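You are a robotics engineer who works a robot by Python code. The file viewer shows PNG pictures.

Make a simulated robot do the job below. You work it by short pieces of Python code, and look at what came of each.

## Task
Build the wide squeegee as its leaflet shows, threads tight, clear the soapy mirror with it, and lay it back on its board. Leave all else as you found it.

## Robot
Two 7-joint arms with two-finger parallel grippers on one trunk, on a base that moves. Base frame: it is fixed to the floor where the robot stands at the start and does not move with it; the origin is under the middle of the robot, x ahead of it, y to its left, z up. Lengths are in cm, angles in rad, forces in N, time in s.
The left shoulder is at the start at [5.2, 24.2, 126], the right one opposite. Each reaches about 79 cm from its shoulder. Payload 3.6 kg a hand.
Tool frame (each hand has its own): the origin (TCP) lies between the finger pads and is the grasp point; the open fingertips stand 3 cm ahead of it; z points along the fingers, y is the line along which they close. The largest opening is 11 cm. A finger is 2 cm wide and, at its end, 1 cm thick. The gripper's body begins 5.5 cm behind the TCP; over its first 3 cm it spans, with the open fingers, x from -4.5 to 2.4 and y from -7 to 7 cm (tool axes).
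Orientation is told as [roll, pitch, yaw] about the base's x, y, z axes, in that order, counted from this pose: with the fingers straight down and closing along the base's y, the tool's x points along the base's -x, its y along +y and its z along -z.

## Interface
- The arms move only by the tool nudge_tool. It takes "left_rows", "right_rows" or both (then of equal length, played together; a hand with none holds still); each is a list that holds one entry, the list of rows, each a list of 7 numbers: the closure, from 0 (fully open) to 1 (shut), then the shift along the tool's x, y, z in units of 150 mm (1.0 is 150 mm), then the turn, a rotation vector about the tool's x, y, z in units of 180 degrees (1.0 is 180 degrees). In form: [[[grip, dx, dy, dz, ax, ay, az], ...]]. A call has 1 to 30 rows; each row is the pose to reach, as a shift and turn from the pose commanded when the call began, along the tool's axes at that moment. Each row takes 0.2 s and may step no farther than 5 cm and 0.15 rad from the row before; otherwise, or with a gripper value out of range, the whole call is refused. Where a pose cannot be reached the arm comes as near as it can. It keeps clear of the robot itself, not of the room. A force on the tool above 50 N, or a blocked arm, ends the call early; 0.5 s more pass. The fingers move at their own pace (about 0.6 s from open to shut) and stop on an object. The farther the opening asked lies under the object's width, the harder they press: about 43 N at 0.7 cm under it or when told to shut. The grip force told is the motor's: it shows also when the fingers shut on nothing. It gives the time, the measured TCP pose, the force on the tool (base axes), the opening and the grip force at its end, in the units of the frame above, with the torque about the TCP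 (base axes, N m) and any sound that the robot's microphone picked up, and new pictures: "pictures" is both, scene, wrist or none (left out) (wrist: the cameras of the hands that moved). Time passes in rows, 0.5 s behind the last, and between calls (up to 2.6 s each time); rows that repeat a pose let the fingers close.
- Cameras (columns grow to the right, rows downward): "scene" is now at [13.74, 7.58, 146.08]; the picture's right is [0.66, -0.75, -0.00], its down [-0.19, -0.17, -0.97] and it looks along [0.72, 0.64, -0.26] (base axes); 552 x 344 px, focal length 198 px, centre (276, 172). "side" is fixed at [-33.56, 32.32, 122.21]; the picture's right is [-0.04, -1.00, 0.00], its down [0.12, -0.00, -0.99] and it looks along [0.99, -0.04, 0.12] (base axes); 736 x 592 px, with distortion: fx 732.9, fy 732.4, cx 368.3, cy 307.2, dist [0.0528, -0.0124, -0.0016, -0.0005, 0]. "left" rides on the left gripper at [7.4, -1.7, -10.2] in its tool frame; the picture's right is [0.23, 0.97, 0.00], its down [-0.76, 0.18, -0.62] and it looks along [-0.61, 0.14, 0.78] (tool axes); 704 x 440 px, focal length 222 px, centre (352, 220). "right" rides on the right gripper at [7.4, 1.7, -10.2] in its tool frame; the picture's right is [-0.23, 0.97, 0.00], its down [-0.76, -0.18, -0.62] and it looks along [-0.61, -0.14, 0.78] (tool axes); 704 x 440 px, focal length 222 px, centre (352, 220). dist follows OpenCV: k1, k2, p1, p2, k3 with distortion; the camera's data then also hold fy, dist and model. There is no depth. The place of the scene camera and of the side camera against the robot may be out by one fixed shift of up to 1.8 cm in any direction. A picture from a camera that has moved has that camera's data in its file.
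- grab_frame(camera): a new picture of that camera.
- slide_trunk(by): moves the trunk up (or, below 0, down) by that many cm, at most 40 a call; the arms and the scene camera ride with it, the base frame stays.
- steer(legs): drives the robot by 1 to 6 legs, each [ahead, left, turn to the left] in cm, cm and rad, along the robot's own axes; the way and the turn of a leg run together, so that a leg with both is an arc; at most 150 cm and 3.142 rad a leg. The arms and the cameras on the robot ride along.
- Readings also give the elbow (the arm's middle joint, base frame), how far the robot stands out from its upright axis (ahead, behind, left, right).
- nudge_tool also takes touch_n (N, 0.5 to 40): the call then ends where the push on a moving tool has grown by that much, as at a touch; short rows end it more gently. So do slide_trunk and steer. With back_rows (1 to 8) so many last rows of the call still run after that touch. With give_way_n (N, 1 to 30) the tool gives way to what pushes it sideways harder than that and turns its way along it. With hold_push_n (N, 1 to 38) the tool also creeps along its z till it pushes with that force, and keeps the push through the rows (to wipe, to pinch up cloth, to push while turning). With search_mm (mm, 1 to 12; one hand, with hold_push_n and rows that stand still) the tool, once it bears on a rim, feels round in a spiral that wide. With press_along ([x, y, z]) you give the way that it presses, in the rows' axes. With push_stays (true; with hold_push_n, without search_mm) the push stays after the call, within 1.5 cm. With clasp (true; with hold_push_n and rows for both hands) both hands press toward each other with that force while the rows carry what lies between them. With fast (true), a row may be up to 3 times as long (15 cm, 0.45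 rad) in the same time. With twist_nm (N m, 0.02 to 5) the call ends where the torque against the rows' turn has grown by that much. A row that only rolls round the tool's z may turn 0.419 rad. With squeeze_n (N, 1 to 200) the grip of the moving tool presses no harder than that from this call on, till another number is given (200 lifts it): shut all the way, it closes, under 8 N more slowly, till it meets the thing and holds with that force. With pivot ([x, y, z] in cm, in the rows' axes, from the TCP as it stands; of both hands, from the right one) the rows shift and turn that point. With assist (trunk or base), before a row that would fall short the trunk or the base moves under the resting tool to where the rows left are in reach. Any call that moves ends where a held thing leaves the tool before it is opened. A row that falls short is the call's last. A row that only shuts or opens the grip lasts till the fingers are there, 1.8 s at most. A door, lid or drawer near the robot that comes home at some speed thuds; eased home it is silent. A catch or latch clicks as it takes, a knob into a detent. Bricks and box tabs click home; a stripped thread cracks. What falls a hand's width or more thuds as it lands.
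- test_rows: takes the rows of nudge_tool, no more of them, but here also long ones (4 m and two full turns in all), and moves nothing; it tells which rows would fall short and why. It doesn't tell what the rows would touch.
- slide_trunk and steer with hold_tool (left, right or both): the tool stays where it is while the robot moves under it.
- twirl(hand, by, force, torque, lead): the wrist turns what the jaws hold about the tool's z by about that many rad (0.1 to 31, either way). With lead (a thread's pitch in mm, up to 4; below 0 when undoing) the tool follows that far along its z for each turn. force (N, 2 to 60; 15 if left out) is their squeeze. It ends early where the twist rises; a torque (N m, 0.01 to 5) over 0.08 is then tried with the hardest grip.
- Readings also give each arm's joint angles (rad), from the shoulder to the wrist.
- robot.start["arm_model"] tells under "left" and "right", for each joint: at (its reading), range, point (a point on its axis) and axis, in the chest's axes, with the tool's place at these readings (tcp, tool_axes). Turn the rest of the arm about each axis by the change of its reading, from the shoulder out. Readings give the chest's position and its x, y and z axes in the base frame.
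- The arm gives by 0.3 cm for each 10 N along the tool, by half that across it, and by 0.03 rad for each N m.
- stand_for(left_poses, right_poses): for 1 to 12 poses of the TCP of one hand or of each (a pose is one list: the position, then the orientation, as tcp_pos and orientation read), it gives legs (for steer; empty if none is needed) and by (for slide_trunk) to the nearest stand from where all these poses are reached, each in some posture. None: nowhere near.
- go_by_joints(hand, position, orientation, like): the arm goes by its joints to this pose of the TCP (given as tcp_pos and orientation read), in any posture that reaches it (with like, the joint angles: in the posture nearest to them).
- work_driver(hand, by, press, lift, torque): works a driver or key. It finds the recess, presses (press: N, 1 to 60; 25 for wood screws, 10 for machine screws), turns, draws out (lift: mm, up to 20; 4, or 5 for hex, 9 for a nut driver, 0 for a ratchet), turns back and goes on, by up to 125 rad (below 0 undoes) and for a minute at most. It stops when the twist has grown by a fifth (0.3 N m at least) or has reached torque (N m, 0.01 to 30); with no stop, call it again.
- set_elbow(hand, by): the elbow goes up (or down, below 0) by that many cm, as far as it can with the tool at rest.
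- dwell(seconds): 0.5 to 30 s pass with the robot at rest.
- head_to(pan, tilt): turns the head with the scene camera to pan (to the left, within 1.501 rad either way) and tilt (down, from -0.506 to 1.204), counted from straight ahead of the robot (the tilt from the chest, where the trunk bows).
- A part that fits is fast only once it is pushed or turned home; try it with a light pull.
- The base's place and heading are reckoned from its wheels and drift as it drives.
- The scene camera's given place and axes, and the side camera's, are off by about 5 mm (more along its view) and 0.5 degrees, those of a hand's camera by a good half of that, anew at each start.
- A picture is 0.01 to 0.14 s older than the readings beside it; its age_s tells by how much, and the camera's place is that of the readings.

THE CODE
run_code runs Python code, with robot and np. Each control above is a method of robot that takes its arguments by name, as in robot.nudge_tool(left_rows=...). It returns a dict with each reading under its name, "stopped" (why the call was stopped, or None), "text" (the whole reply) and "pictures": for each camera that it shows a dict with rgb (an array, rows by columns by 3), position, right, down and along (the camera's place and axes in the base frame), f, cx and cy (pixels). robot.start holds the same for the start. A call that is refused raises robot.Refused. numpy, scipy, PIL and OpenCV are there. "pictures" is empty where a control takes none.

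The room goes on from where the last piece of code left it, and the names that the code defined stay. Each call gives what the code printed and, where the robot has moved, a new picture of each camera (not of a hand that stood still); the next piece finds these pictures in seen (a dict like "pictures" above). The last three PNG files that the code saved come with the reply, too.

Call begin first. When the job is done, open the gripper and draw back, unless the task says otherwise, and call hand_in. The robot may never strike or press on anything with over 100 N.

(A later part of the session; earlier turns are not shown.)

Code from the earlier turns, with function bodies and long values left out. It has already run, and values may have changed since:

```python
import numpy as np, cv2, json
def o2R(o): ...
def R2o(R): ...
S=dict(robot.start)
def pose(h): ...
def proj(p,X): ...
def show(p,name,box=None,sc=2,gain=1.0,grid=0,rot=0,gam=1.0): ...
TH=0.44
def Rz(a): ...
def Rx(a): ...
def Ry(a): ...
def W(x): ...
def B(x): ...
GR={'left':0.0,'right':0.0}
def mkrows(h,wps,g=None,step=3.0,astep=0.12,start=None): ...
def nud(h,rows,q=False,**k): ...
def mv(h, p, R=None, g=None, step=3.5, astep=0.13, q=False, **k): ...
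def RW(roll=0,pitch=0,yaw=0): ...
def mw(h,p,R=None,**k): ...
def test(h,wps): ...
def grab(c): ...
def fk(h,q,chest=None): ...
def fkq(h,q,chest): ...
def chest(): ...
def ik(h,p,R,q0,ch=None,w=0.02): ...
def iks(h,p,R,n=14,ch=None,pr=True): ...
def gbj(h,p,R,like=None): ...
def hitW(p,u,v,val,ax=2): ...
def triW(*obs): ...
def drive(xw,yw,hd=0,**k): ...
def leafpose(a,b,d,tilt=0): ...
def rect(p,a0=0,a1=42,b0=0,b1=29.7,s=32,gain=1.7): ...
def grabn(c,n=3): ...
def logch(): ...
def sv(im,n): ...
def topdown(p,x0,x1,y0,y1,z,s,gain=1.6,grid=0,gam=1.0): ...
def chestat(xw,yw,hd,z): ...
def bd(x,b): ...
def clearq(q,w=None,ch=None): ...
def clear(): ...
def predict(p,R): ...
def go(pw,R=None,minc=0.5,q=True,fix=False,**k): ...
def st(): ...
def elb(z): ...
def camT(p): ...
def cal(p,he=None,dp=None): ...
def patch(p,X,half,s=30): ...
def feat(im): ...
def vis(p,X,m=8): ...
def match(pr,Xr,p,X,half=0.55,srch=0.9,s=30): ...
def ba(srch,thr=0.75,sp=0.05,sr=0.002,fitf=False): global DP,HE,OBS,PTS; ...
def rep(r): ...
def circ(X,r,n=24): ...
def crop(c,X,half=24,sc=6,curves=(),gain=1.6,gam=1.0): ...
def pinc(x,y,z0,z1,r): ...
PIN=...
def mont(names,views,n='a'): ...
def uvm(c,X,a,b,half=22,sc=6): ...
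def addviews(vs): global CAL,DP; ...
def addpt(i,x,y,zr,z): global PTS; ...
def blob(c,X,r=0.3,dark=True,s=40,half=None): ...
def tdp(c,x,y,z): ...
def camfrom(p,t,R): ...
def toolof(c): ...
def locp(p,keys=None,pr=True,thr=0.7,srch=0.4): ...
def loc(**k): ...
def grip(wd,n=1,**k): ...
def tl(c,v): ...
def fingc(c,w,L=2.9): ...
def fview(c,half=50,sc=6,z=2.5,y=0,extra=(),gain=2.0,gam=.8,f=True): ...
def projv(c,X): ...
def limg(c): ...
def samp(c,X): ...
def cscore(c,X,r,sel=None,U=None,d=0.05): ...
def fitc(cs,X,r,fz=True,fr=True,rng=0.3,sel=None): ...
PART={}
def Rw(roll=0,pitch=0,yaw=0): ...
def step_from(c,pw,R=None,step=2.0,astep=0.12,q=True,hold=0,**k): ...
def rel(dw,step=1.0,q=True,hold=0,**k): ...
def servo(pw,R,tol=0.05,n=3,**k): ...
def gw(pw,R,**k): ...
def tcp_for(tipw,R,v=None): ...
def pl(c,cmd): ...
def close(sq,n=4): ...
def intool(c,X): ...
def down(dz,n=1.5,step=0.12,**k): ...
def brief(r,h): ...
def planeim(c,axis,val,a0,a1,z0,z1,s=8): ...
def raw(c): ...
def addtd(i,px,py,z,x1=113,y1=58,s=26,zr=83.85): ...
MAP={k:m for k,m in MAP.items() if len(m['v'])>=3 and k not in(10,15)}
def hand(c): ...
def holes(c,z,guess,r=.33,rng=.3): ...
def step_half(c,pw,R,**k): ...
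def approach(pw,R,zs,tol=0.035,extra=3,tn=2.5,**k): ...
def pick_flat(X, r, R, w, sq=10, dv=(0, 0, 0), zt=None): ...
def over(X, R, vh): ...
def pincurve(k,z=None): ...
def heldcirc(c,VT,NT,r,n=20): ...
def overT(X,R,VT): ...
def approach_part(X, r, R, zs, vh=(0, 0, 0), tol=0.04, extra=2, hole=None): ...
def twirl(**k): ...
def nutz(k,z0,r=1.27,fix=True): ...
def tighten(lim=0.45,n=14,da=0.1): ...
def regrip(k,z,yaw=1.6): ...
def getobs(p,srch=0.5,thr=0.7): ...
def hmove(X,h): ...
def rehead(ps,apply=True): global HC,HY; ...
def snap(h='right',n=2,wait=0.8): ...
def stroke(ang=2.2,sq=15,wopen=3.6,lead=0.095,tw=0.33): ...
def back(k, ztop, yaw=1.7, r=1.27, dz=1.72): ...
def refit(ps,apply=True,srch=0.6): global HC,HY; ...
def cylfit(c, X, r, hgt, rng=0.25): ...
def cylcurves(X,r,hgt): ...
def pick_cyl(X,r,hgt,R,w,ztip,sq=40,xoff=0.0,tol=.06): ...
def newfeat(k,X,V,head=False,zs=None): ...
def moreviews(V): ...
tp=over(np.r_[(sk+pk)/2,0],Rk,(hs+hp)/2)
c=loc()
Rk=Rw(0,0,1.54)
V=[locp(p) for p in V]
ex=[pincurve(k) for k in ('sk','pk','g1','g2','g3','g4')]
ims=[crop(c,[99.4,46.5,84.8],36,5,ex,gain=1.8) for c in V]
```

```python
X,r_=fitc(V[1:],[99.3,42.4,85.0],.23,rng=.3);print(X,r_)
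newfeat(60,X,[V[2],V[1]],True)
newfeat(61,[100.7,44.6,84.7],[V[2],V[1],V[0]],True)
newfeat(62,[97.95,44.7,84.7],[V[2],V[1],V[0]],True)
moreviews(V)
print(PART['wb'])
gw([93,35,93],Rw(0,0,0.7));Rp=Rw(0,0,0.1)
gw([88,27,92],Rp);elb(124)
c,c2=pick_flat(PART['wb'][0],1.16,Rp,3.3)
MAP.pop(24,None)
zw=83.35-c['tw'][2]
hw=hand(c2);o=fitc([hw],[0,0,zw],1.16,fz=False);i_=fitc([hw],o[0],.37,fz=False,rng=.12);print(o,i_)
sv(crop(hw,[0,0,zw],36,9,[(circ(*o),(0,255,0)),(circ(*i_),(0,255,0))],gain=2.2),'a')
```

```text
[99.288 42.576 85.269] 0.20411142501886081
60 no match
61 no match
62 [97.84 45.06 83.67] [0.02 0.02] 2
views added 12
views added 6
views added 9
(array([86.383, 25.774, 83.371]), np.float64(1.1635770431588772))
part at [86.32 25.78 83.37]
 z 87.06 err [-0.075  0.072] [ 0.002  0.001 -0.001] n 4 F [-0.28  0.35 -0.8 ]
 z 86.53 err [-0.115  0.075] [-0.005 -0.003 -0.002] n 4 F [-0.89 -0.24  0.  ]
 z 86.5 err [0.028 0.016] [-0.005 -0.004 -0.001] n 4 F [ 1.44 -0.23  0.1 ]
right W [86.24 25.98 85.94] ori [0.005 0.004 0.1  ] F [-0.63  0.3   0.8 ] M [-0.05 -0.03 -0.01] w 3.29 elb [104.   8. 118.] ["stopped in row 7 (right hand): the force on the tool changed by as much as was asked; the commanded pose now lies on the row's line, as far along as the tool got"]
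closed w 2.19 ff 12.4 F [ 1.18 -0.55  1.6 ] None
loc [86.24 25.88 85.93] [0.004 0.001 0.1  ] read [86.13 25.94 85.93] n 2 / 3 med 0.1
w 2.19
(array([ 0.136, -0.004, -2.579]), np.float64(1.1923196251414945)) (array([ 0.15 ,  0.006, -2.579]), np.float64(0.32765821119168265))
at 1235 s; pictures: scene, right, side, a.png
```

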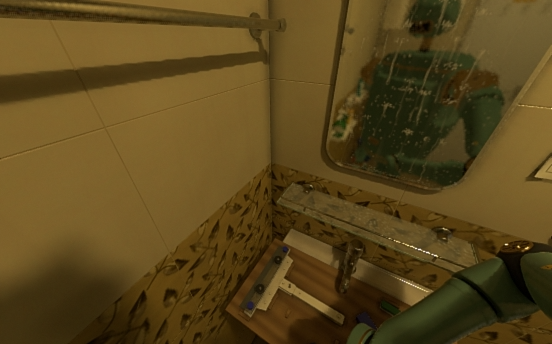

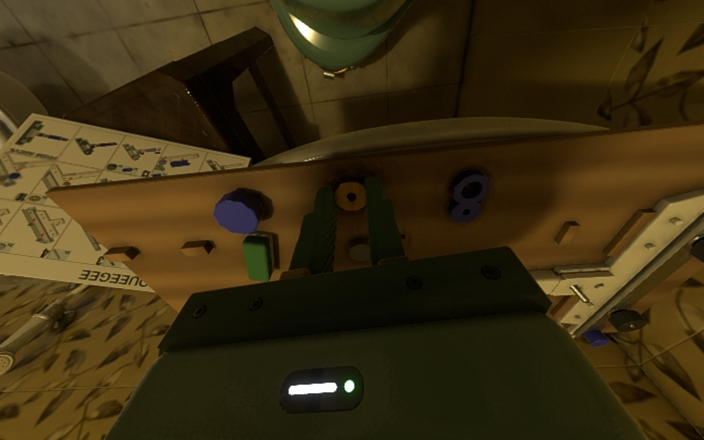

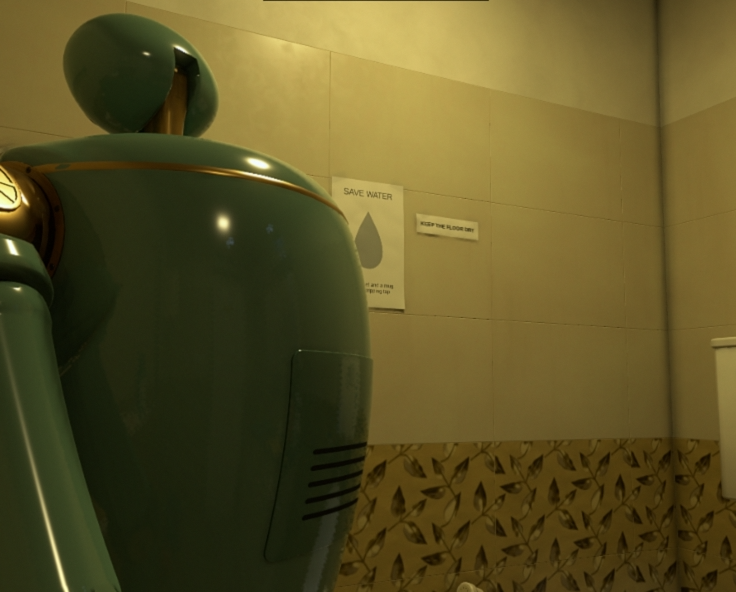

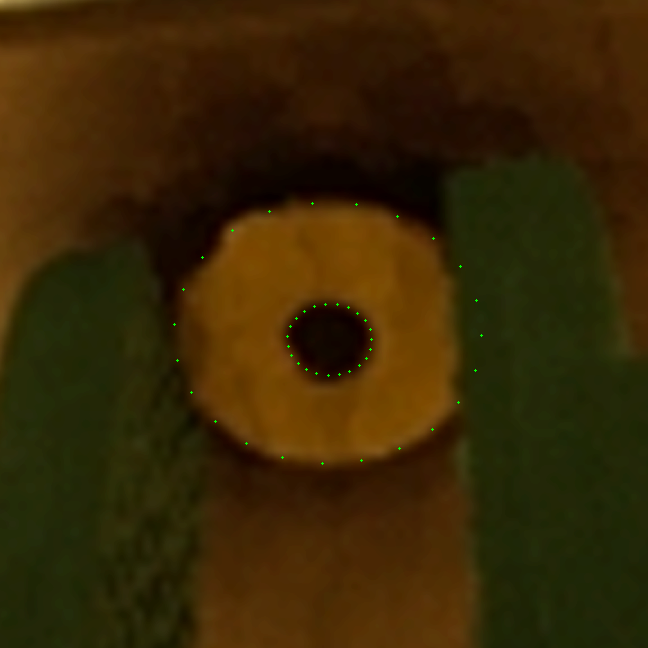

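```python
MAP.pop(62,None)
vw=np.array([.147,.003,zw])
rel([0,0,4.5],step=1.5);gw([93,36,93],Rw(0,0,0.8));elb(125)
Rk=Rw(0,0,1.54);sk=np.array(PIN['sk'][:2])
tp=over(np.r_[sk,0],Rk,vw)
gw([tp[0],tp[1]+2,91],Rk);c=loc()
print(fitc([c],np.r_[sk,86.26],.27,fz=False,fr=False,rng=.12))
ims=[crop(c,np.r_[sk,86],30,7,[pincurve('sk')],gain=1.8)]
hw=hand(c);o=fitc([hw],[0,0,zw],1.16,fz=False);print(o)
c=approach(tp[:2],Rk,[90.3,89.7,89.3])
ims.append(crop(c,np.r_[sk,86.3],30,7,[pincurve('sk')],gain=1.8))
sv(np.hstack(ims),'a')
```

```text
loc [99.52 47.9  90.99] [0.004 0.003 1.54 ] read [99.57 47.93 90.99] n 6 / 7 med 0.3
(array([99.461, 46.038, 86.26 ]), np.float64(0.27))
(array([ 0.112, -0.082, -2.579]), np.float64(1.1171739260692832))
 z 90.34 err [-0.107  0.065] [0.005 0.002 0.   ] n 3 F [-0.27  0.13 -0.7 ]
 z 89.81 err [-0.04   0.093] [0.004 0.003 0.   ] n 3 F [-0.3  -0.41  0.1 ]
 z 89.32 err [0.146 0.007] [ 0.003  0.003 -0.   ] n 3 F [-0.68  0.21  0.  ]
 z 89.33 err [ 0.01  -0.028] [-0.003 -0.002 -0.001] n 3 F [ 0.11 -0.71  0.1 ]
at 1248 s; pictures: scene, right, side, a.png
```

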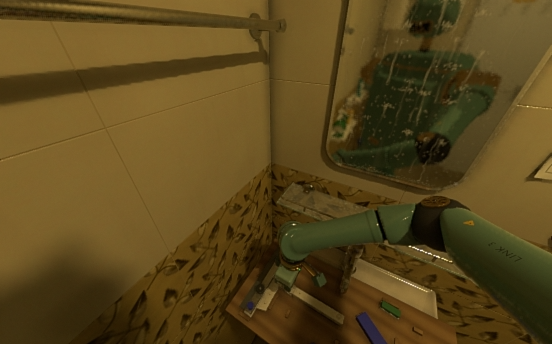

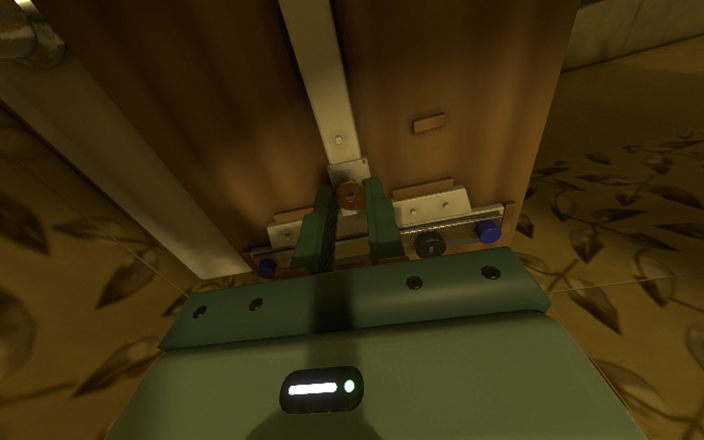

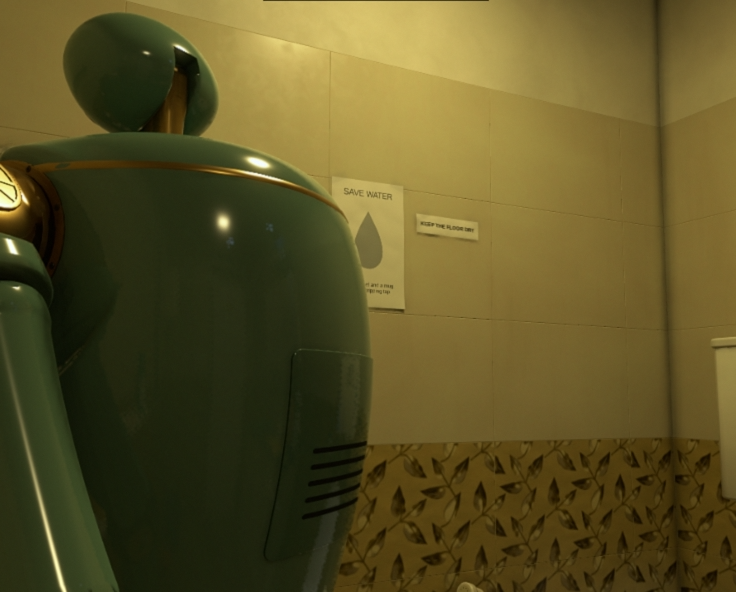

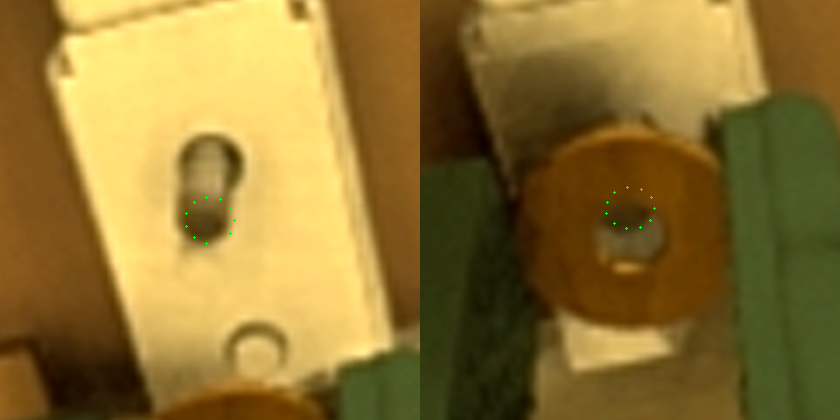

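```python
tp[0]+=.035
ims=[]
for z in (88.75,88.1,87.3):
    r=step_half(c,[tp[0],tp[1],z],Rk,step=.1,touch_n=2.5);c=loc();print(c['F'])
    ims.append(fview(c,30,6,f=False))
    if r['stopped']: break
sv(np.hstack(ims),'a')
```

```text
loc [99.52 45.83 88.82] [ 0.001 -0.002  1.54 ] read [99.67 45.83 88.79] n 3 / 4 med 0.3
[0.38 1.04 0.1 ]
loc [99.34 45.86 88.12] [ 0.002 -0.004  1.54 ] read [99.21 45.89 88.1 ] n 3 / 4 med 0.25
[-0.46  0.66  0.4 ]
right W [99.45 45.91 87.55] ori [0.001 0.001 1.54 ] F [-0.44 -0.23  1.7 ] M [ 0.03 -0.   -0.01] w 2.19 elb [104.  22. 121.] ["stopped in row 9 (right hand): the force on the tool changed by as much as was asked; the commanded pose now lies on the row's line, as far along as the tool got"]
loc [99.43 45.98 87.49] [0.    0.001 1.54 ] read [99.45 45.91 87.55] n 2 / 3 med 0.4
[-0.32  0.26  0.9 ]
at 1256 s; pictures: scene, right, side, a.png
```

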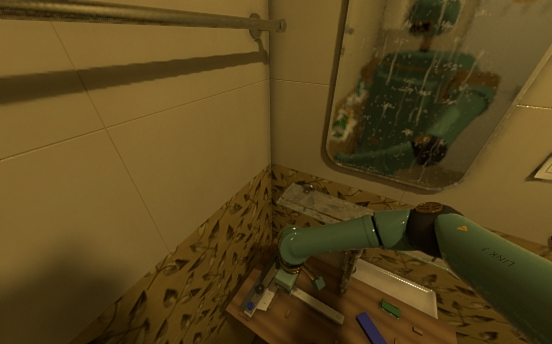

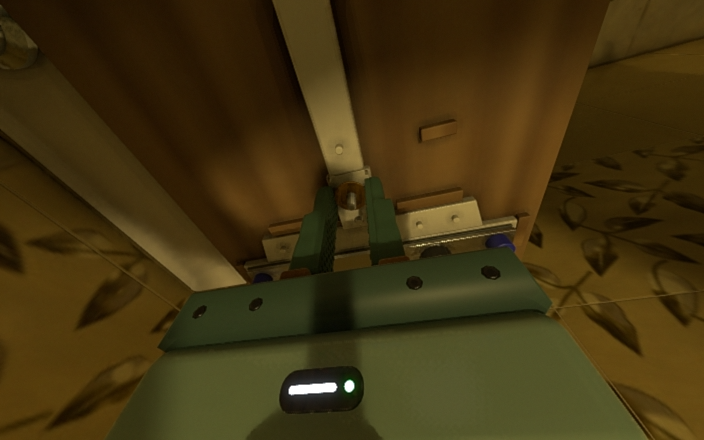

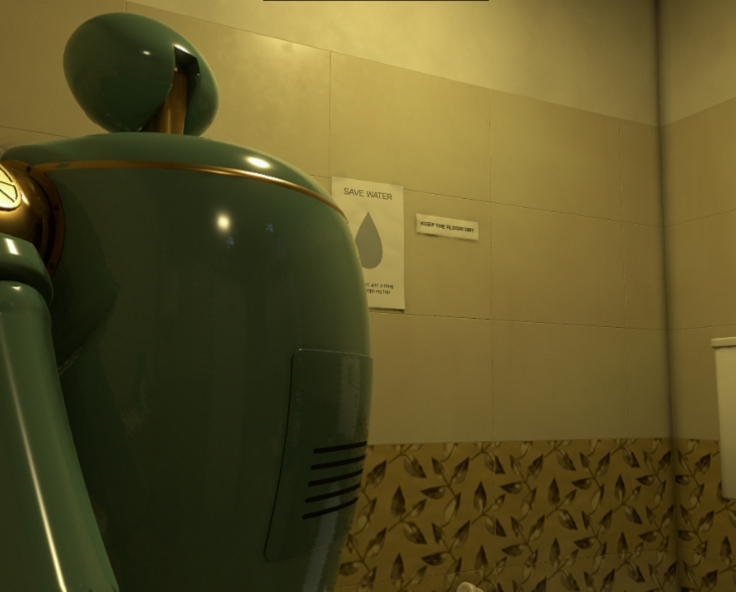

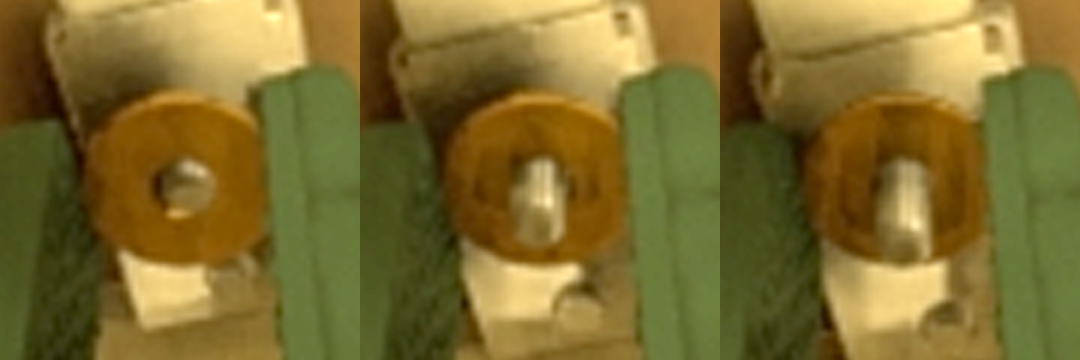

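```python
grip(3.3,4);rel([0,0,3.5],step=1.0);grip(6,3)
V=[]
for p in ([99.35,50,91],[97,47,91],[102,47,91]):
    gw(p,Rk);V.append(snap())
refit(V)
V=[locp(p) for p in V]
ex=[pincurve(k) for k in ('sk','pk','g1','g2','g3','g4')]
sv(np.hstack([crop(c,[99.4,46.1,85.3],26,7,ex,gain=1.8) for c in V]),'a')
print(fitc(V,PIN['sk'][:2]+[84.9],1.17,rng=.2),PIN['sk'])
print(PART['knob'])
```

```text
head [-0.033  0.057 -0.004] board [-0.019  0.057 -0.001] [10, 4, 11] [[-0.01, -0.01, 0.02], [0.03, -0.02, -0.05], [-0.02, 0.04, 0.02]]
loc [99.35 49.9  90.98] [0.001 0.001 1.539] read [99.37 49.86 90.95] n 9 / 10 med 0.3
loc [96.89 47.04 91.05] [-0.002 -0.002  1.541] read [96.86 47.06 91.03] n 4 / 4 med 0.4
loc [101.9   47.08  91.3 ] [-0.002 -0.002  1.539] read [101.96  47.1   91.26] n 10 / 11 med 0.3
(array([99.42 , 46.151, 84.951]), np.float64(1.1538347834172957)) [99.33174723912607, 46.12844490899016, 83.85, np.float64(86.26), 0.25]
(array([86.878, 17.399, 85.187]), np.float64(1.5186935424597225))
at 1264 s; pictures: scene, right, side, a.png
```

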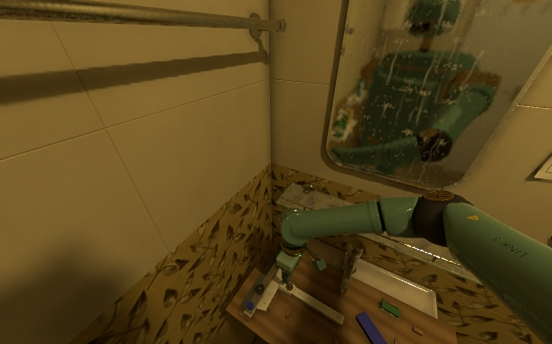

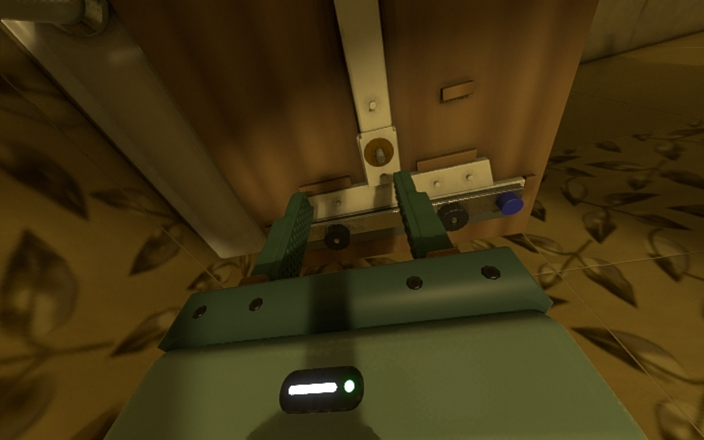

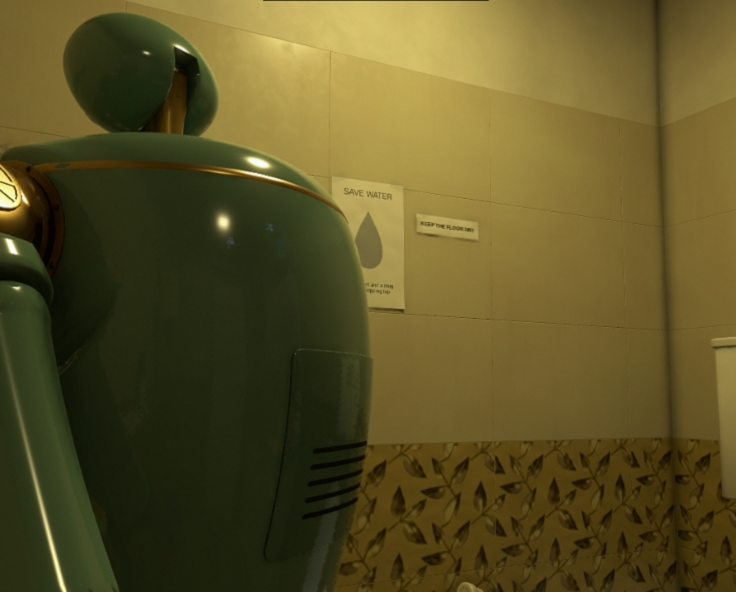

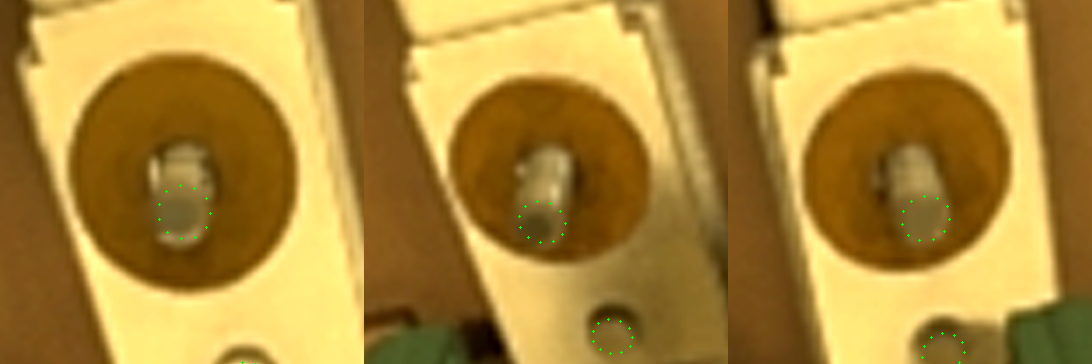

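```python
PIN['sk'][0]=99.37;PIN['sk'][1]=46.15
moreviews(V)
gw([93,35,93],Rw(0,0,0.7));Rp=Rw(0,0,0.1)
gw([88,19,92],Rp);elb(124);st()
c,c2,V0,V1,N=pick_cyl(PART['knob'][0],1.52,2.04,Rp,4.3,83.75,sq=30)
print(c2['w'],N)
ims=[]
for x in (c,c2):
    ims.append(crop(x,tl(x,V1),36,7,[(heldcirc(x,V1,N,1.52),(0,255,0)),(heldcirc(x,V1-N*2.04,N,1.52),(255,0,0))],gain=2.2))
sv(np.hstack(ims),'a')
```

```text
views added 8
views added 4
views added 8
tcp [88.42 18.73 92.34] [-0.009  0.001  0.1  ] F [-0.36  0.17  0.  ] w 5.95 elb [104.16  -1.39 124.65] q [ 1.05  1.16 -2.1   2.44  0.96 -1.4   2.58] (7.9, 'elbow', 'glass')
part [86.81 17.48 85.19]
  [86.8  17.57 85.19] [ 0.11 -0.05 -1.93] 0
  [86.92 17.68 85.19] [ 0.02  0.1  -1.07] 1
  [86.94 17.64 85.19] [-0.03  0.   -0.23] 0
  [86.89 17.59 85.19] [ 0.03 -0.07  0.14] 0
  [86.96 17.42 85.19] [ 0.09 -0.25 -0.18] 0
closed w 2.87 ff 28.0 F [-1.34 -0.03  0.8 ] None
in tool before [-0.063 -0.264  1.518] after [0.003 0.019 1.462]
2.87 [-0.003  0.003 -1.   ]
at 1284 s; pictures: scene, right, side, a.png
```

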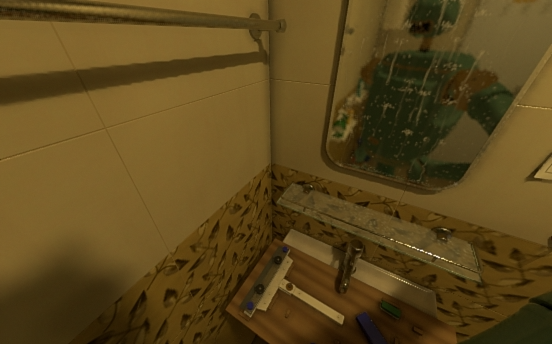

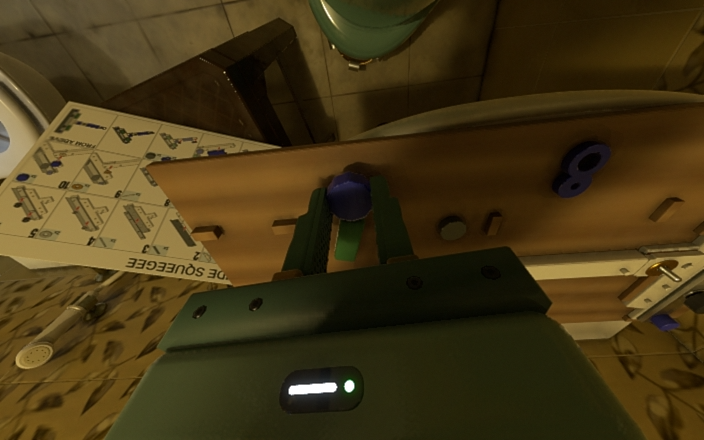

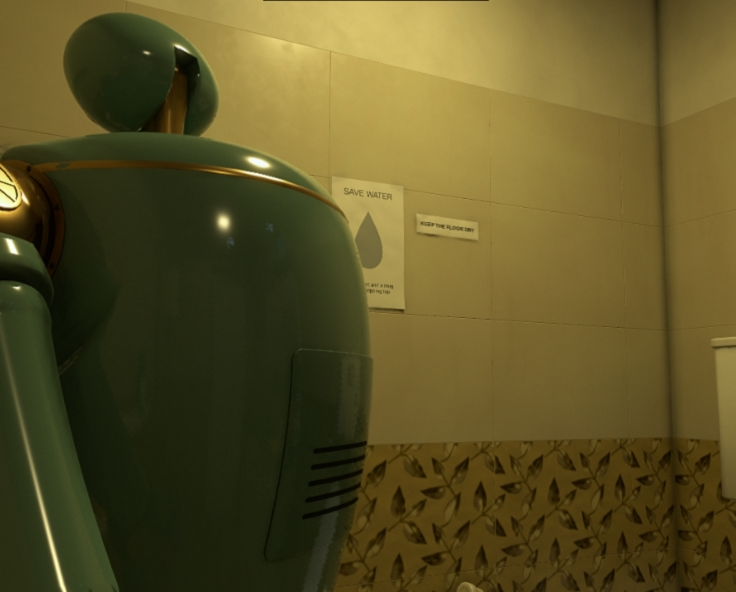

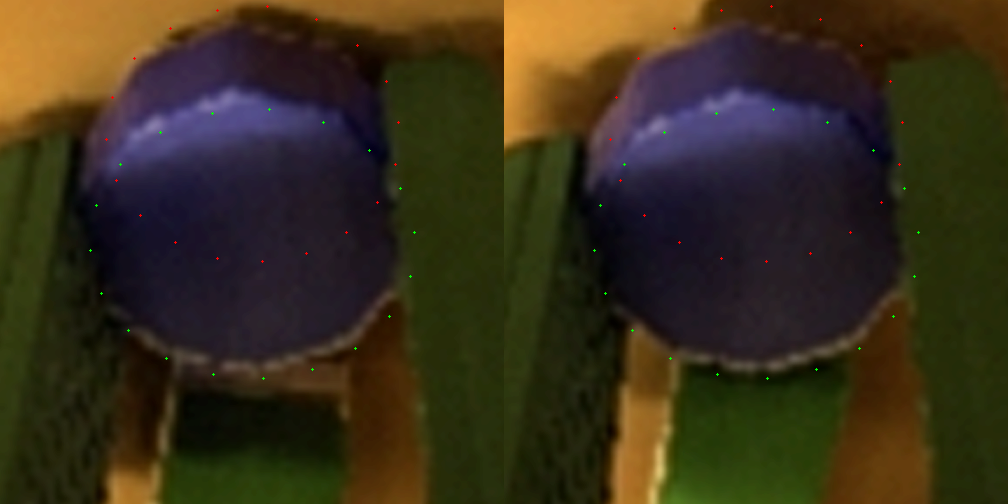

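```python
zk=-V1[2]
hk_=hand(c2)
o=fitc([hk_],[-0.1,0,zk],1.53,fz=False,rng=.25);print(o)
o1=fitc([hand(c)],[-0.1,0,zk],1.53,fz=False,rng=.25);print(o1)
sv(np.hstack([crop(hk_,o[0],36,7,[(circ(*o,36),(0,255,0)),(circ(o[0]-[0,0,1.3],o[1],36),(255,0,0))],gain=2.2),topdown(hk_,-2.52,2.52,-2.52,2.52,zk,100,gain=2.4,grid=1)]),'a')
print(c['tw'],W(c['tcp']))
```

```text
(array([-0.156, -0.111, -1.462]), np.float64(1.5283401903190037))
(array([-0.2  , -0.102, -1.462]), np.float64(1.503067447715908))
[86.812 17.717 86.649] [86.83 17.67 86.59]
at 1284 s; pictures: a.png
```

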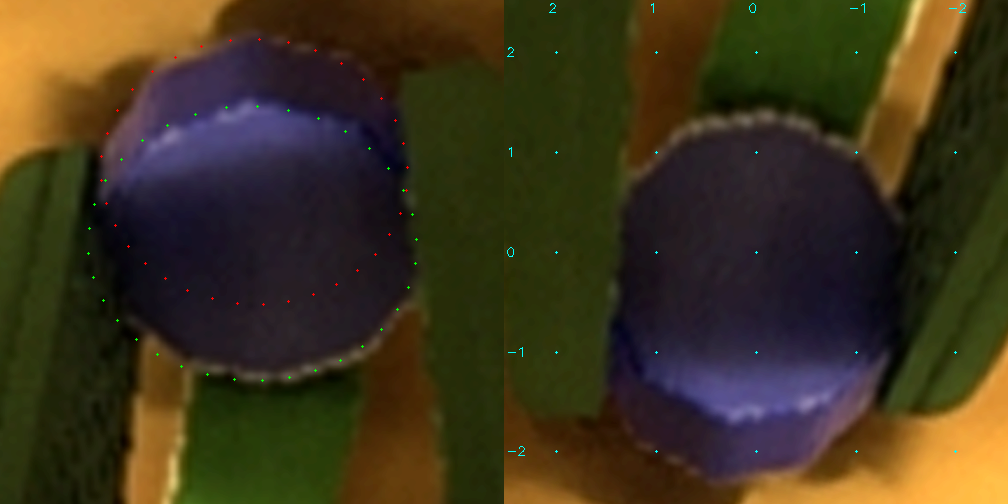

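```python
vk=np.array([-.14,-.04,zk])
rel([0,0,5],step=1.5);gw([93,36,94],Rw(0,0,0.8));elb(126)
Rk=Rw(0,0,1.7);sk=np.array(PIN['sk'][:2])
tp=over(np.r_[sk,0],Rk,vk)
gw([tp[0],tp[1]+3,92],Rk);c=loc()
print(fitc([c],np.r_[sk,86.26],.27,fz=False,fr=False,rng=.12),fitc([c],np.r_[sk,84.93],1.16,fz=False,fr=False,rng=.12))
ims=[crop(c,np.r_[sk,86],30,7,[pincurve('sk')],gain=1.8)]
print(fitc([hand(c)],vk,1.53,fz=False,rng=.25))
c=approach(tp[:2],Rk,[91.0,90.4,90.05])
ims.append(crop(c,np.r_[sk,87.3],30,7,[pincurve('sk')],gain=1.8))
sv(np.hstack(ims),'a')
```

```text
loc [99.18 49.31 91.7 ] [0.003 0.001 1.698] read [99.12 49.28 91.69] n 7 / 9 med 0.2
(array([99.378, 46.187, 86.26 ]), np.float64(0.27)) (array([99.423, 46.159, 84.93 ]), np.float64(1.16))
(array([-0.172, -0.032, -1.462]), np.float64(1.5085158515207022))
 z 91.12 err [-0.21  -0.117] [ 0.001 -0.003  0.002] n 4 F [0.62 0.15 0.  ]
 z 90.3 err [-0.048 -0.092] [ 0.004 -0.001 -0.004] n 2 F [ 0.09 -0.04  0.  ]
 z 90.11 err [-0.088  0.068] [ 0.001  0.003 -0.002] n 3 F [-0.37  0.39 -0.4 ]
 z 89.96 err [ 0.056 -0.052] [ 0.002  0.002 -0.002] n 2 F [-0.22 -0.23 -0.9 ]
 z 90.14 err [-0.058  0.059] [ 0.001  0.002 -0.001] n 3 F [ 0.81 -0.16  0.  ]
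 z 90.02 err [-0.077  0.074] [ 0.001  0.003 -0.002] n 2 F [-0.22 -0.01 -0.8 ]
at 1301 s; pictures: scene, right, side, a.png
```

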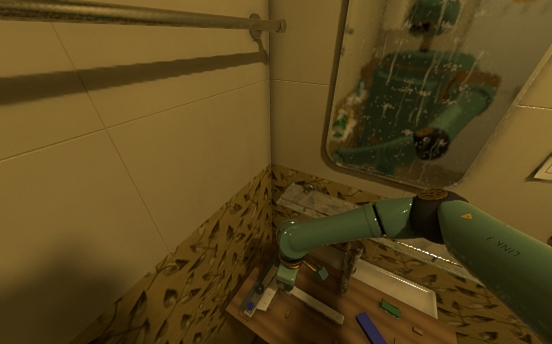

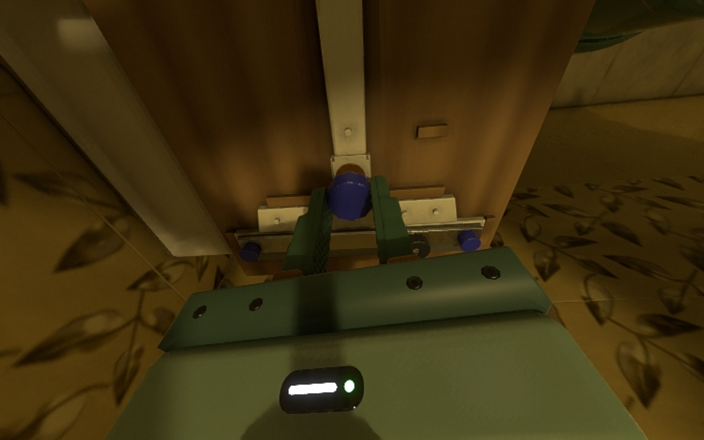

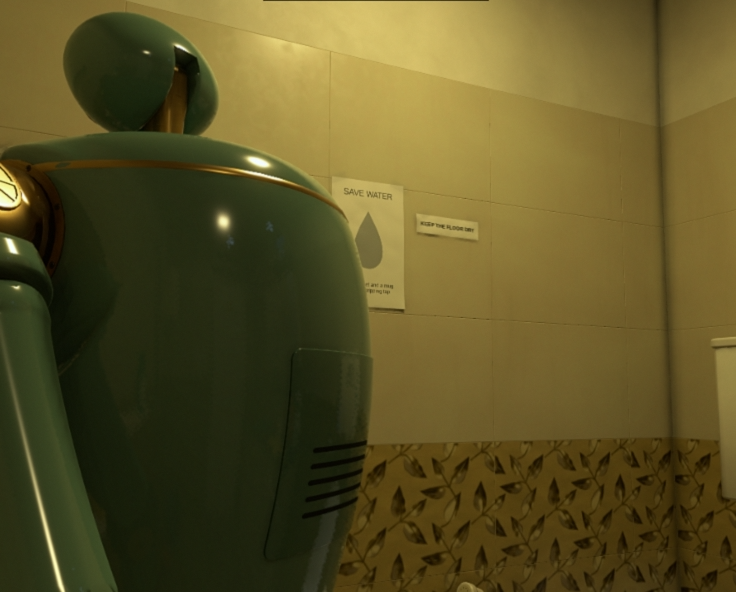

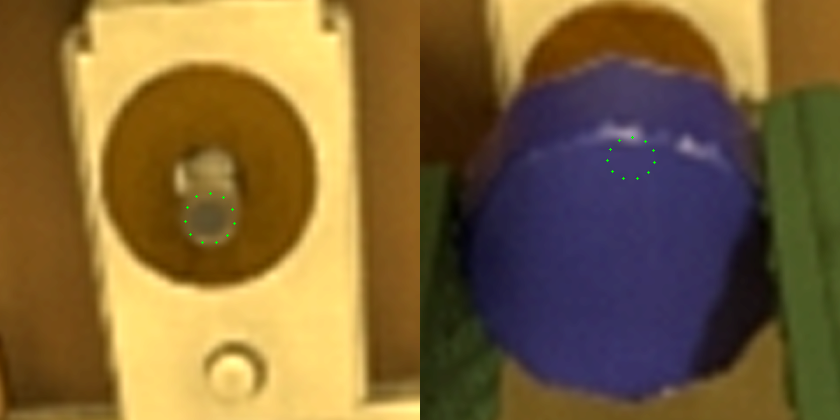

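```python
tp=over(np.r_[99.38,46.17,0],Rk,[-.16,-.035,zk])
r=step_half(c,[tp[0],tp[1],89.85],Rk,step=.1,touch_n=2.5);c=loc();print(tp,c['F'])
r=step_half(c,[tp[0],tp[1],88.6],Rk,step=.1,touch_n=2.5);c=loc();print(c['F'])
sv(fview(c,40,7,z=2,f=False),'a')
```

```text
loc [99.31 46.39 89.98] [-0.002  0.002  1.701] read [99.13 46.36 89.97] n 3 / 4 med 0.6
[99.325 46.324  1.462] [0.39 0.37 0.1 ]
right W [99.32 46.37 89.49] ori [-0.001  0.002  1.702] F [ 0.37 -0.39  1.  ] M [-0.02 -0.02 -0.02] w 2.87 elb [105.  22. 123.] ["stopped in row 6 (right hand): the force on the tool changed by as much as was asked; the commanded pose now lies on the row's line, as far along as the tool got"]
loc [99.27 46.37 89.56] [-0.002  0.002  1.701] read [99.32 46.37 89.49] n 2 / 4 med 0.65
[ 0.77 -0.47 -0.5 ]
at 1305 s; pictures: scene, right, side, a.png
```

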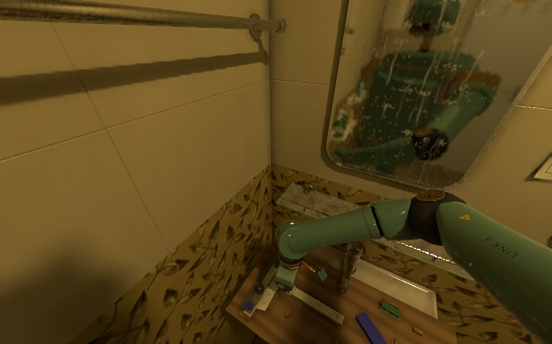

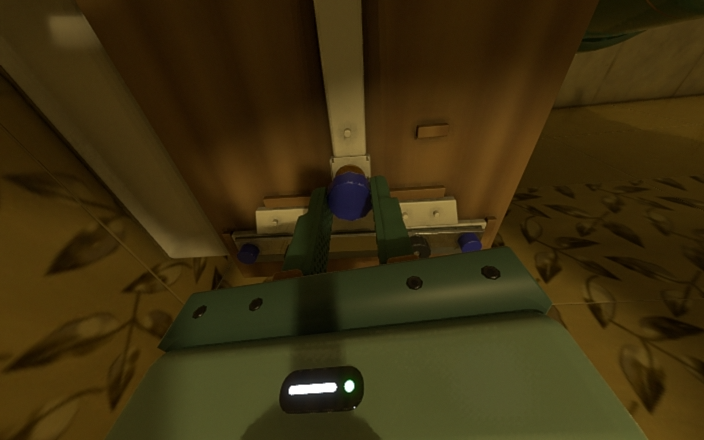

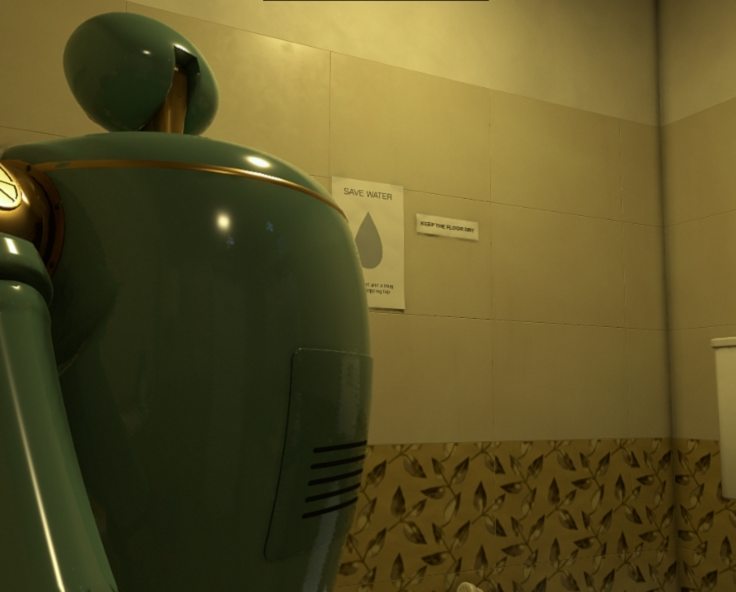

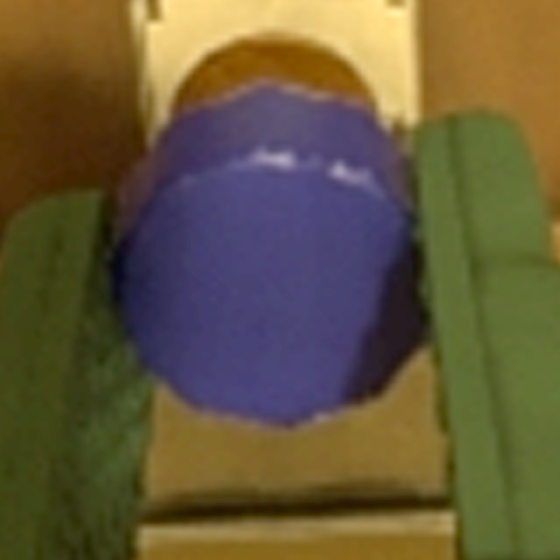

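```python
for i in range(2):
    r=nud('right',[[1,0,0,0,0,0,0]]*10,hold_push_n=3.5)
c=loc();print(c['F'])
print(fitc([hand(c)],vk,1.53,fz=False,rng=.25))
sv(fview(c,40,7,z=2,f=False),'a')
```

```text
right W [99.21 46.23 88.7 ] ori [0.    0.    1.702] F [ 0.05 -2.24  4.2 ] M [-0.01  0.09  0.  ] w 2.87 elb [105.  23. 123.] []
right W [99.21 46.23 88.7 ] ori [0.    0.    1.702] F [-0.32 -1.39  2.9 ] M [-0.    0.07  0.02] w 2.87 elb [105.  23. 123.] []
loc [99.26 46.32 88.69] [-0.    -0.     1.701] read [99.21 46.23 88.7 ] n 1 / 3 med 1.3
[ 0.36 -1.83  3.6 ]
(array([-0.191, -0.032, -1.462]), np.float64(1.4988122911131199))
at 1310 s; pictures: scene, right, side, a.png
```

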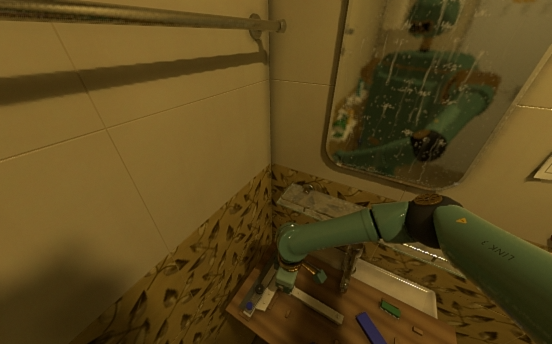

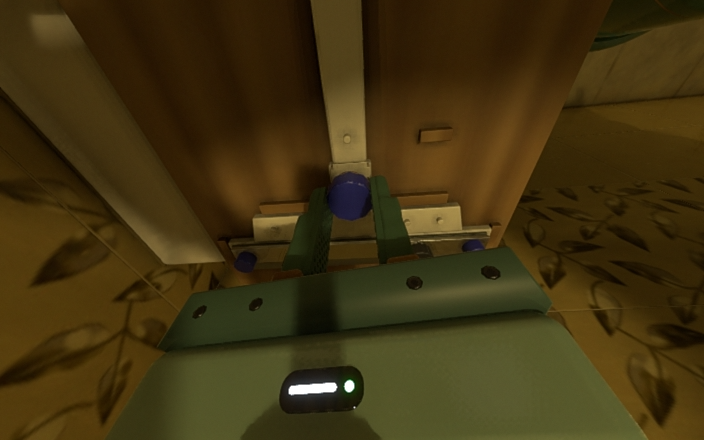

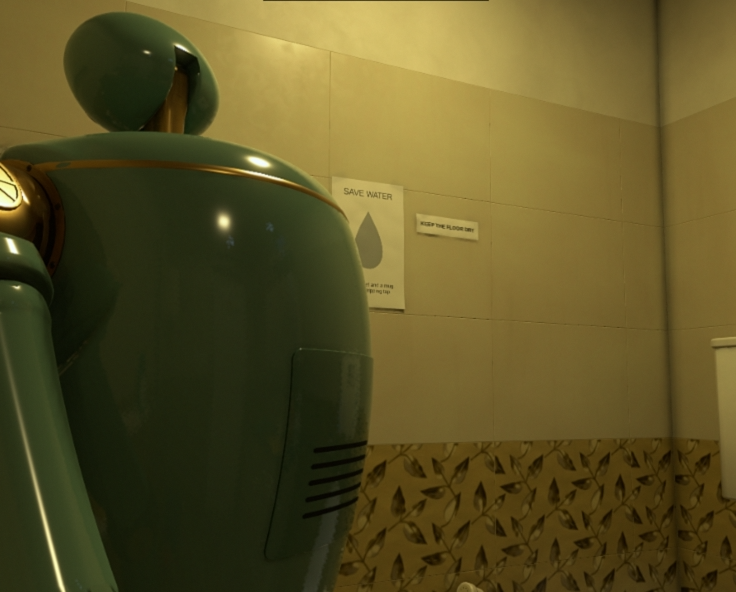

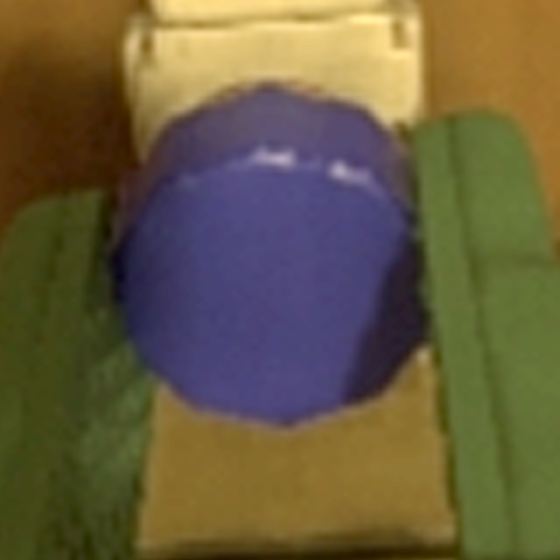

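```python
n=8;ang=1.8
r=nud('right',[[1,0,0,0,0,0,ang*i/n/np.pi] for i in range(1,n+1)],hold_push_n=3,pivot=[.17,-.03,0],twist_nm=.3)
grip(4.2,4)
def backk(ztop,yaw=1.9,dz=1.45):
    p,Rc=pose('right');y=R2o(Rz(-TH)@Rc)[2];d=(yaw-y+1)%(2*np.pi)-1;n=max(1,int(np.ceil(abs(d)/.35)));g=GR['right']
    nud('right',[[g,0,0,0,0,0,-d*i/n/np.pi] for i in range(1,n+1)],q=True)
    c=loc(pr=False);X,_=fitc([c],PIN['sk'][:2]+[ztop],1.5,fz=False,fr=False,rng=.24)
    zf=max((cscore(c,np.array(PIN['sk'][:2]+[z]),1.5),z) for z in np.arange(ztop-.5,ztop+.3,.02))[1]
    e=np.array([X[0],X[1],ztop+dz])-c['tw'];print('  knob',X.round(2),'zfit %.2f'%zf,'err',e.round(2),'n',c['n'],'elb',W(S['right_elbow']).round(0),clear())
    return c,X,e,zf
c,X,e,zf=backk(87.22)
sv(crop(c,X,40,7,[(circ(X,1.5,36),(0,255,0))],gain=2),'a')
```

```text
right W [99.44 46.35 88.65] ori [-0.002 -0.001 -0.107] F [-0.81 -1.5   3.1 ] M [0.02 0.07 0.05] w 2.87 elb [104.  22. 123.] []
  knob [99.41 46.11 87.22] zfit 87.16 err [-0.05 -0.15  0.15] n 1 elb [104.  22. 123.] (3.7, 'fore', 'glass')
at 1316 s; pictures: scene, right, side, a.png
```

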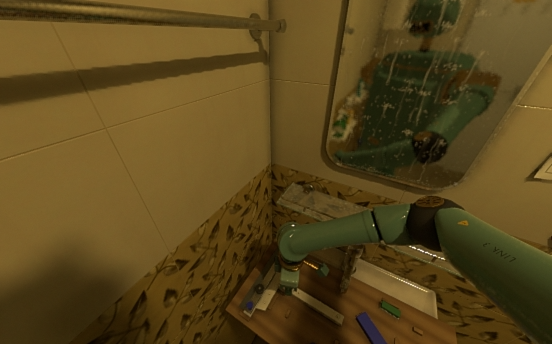

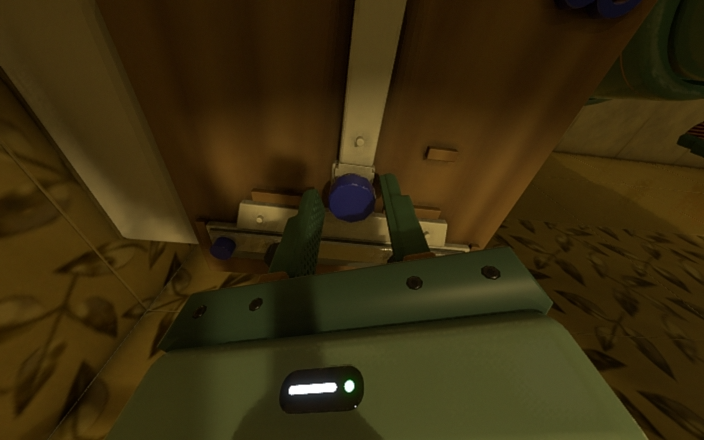

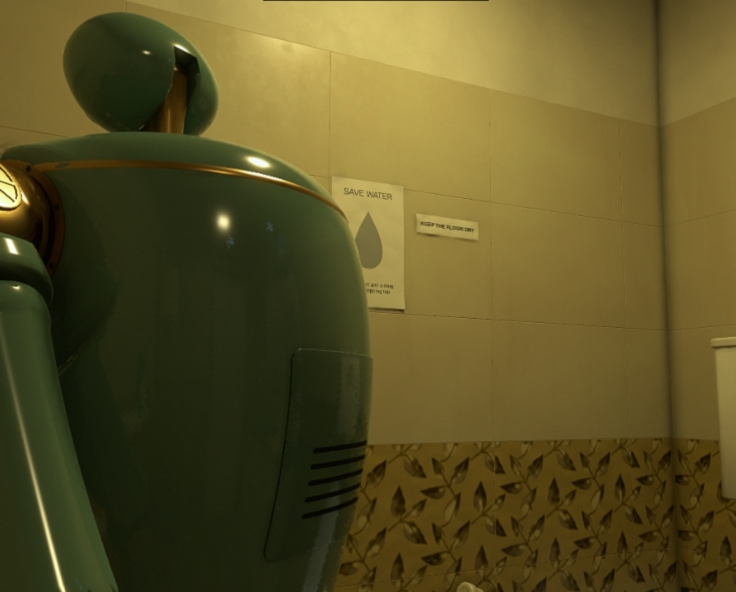

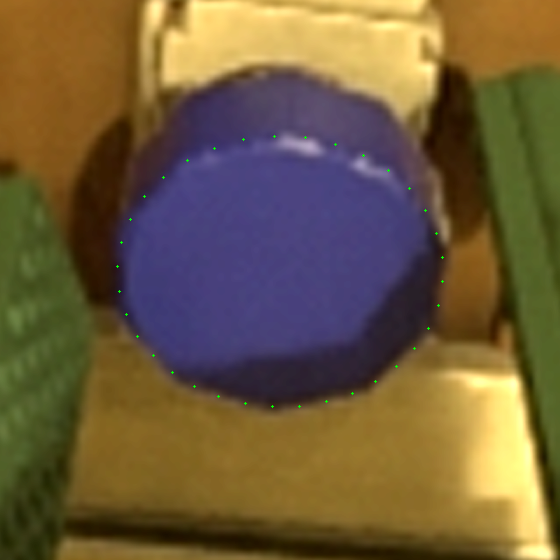

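```python
tot=1.8;zt=87.18
for i in range(8):
    if np.linalg.norm(e)>.07: step_half(c,c['tw']+e,Rw(0,0,1.9),hold=1)
    a,s_=stroke(2.1,15,4.2);tot+=a;zt-=a*.095/6.283
    c,X,e,zf=backk(zt)
    if s_: break
print(tot,zt)
sv(crop(c,X,40,7,[(circ(X,1.5,36),(0,255,0))],gain=2),'a')
```

```text
turned 2.10 Mz 0.04 F [-0.9  0.2  1.1] w 2.91 
  knob [99.45 46.   87.15] zfit 86.93 err [ 0.12 -0.04 -0.03] n 2 elb [104.  21. 123.] (3.6, 'fore', 'glass')
 turned 2.11 Mz 0.02 F [-1.65  1.66  0.2 ] w 2.92 
  knob [99.49 46.   87.12] zfit 86.88 err [ 0.05 -0.1  -0.07] n 2 elb [104.  22. 122.] (3.9, 'fore', 'glass')
 turned 2.11 Mz 0.0 F [-2.71  2.93 -0.7 ] w 2.93 
  knob [99.49 46.   87.08] zfit 86.86 err [ 0.11 -0.02  0.05] n 1 elb [105.  21. 122.] (3.6, 'elbow', 'glass')
 turned 2.10 Mz 0.02 F [-2.82  1.99  0.4 ] w 2.91 
  knob [99.61 45.93 87.05] zfit 86.61 err [ 0.   -0.05  0.08] n 0 elb [105.  21. 122.] (3.4, 'elbow', 'glass')
 turned 2.11 Mz 0.04 F [-4.29  1.69  0.4 ] w 2.9 
  knob [99.77 45.91 87.02] zfit 86.72 err [-0.05  0.03 -0.  ] n 0 elb [104.  21. 122.] (3.4, 'elbow', 'glass')
 turned 2.11 Mz 0.06 F [-1.9  3.  -0.2] w 2.92 
  knob [99.73 45.8  86.99] zfit 86.57 err [ 0.2  -0.08 -0.02] n 0 elb [105.  21. 122.] (3.3, 'elbow', 'glass')
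 turned 2.10 Mz 0.03 F [-2.29  4.06 -2.1 ] w 2.91 
  knob [99.65 45.66 86.96] zfit 86.46 err [-0.21 -0.05 -0.1 ] n 0 elb [105.  21. 122.] (3.2, 'elbow', 'glass')
 turned 2.11 Mz 0.05 F [ 0.42  3.23 -0.8 ] w 2.86 
  knob [99.78 45.77 86.93] zfit 86.43 err [ 0.07  0.05 -0.1 ] n 0 elb [104.  21. 121.] (3.1, 'elbow', 'glass')
18.634 86.92546713353495
at 1381 s; pictures: scene, right, side, a.png
```

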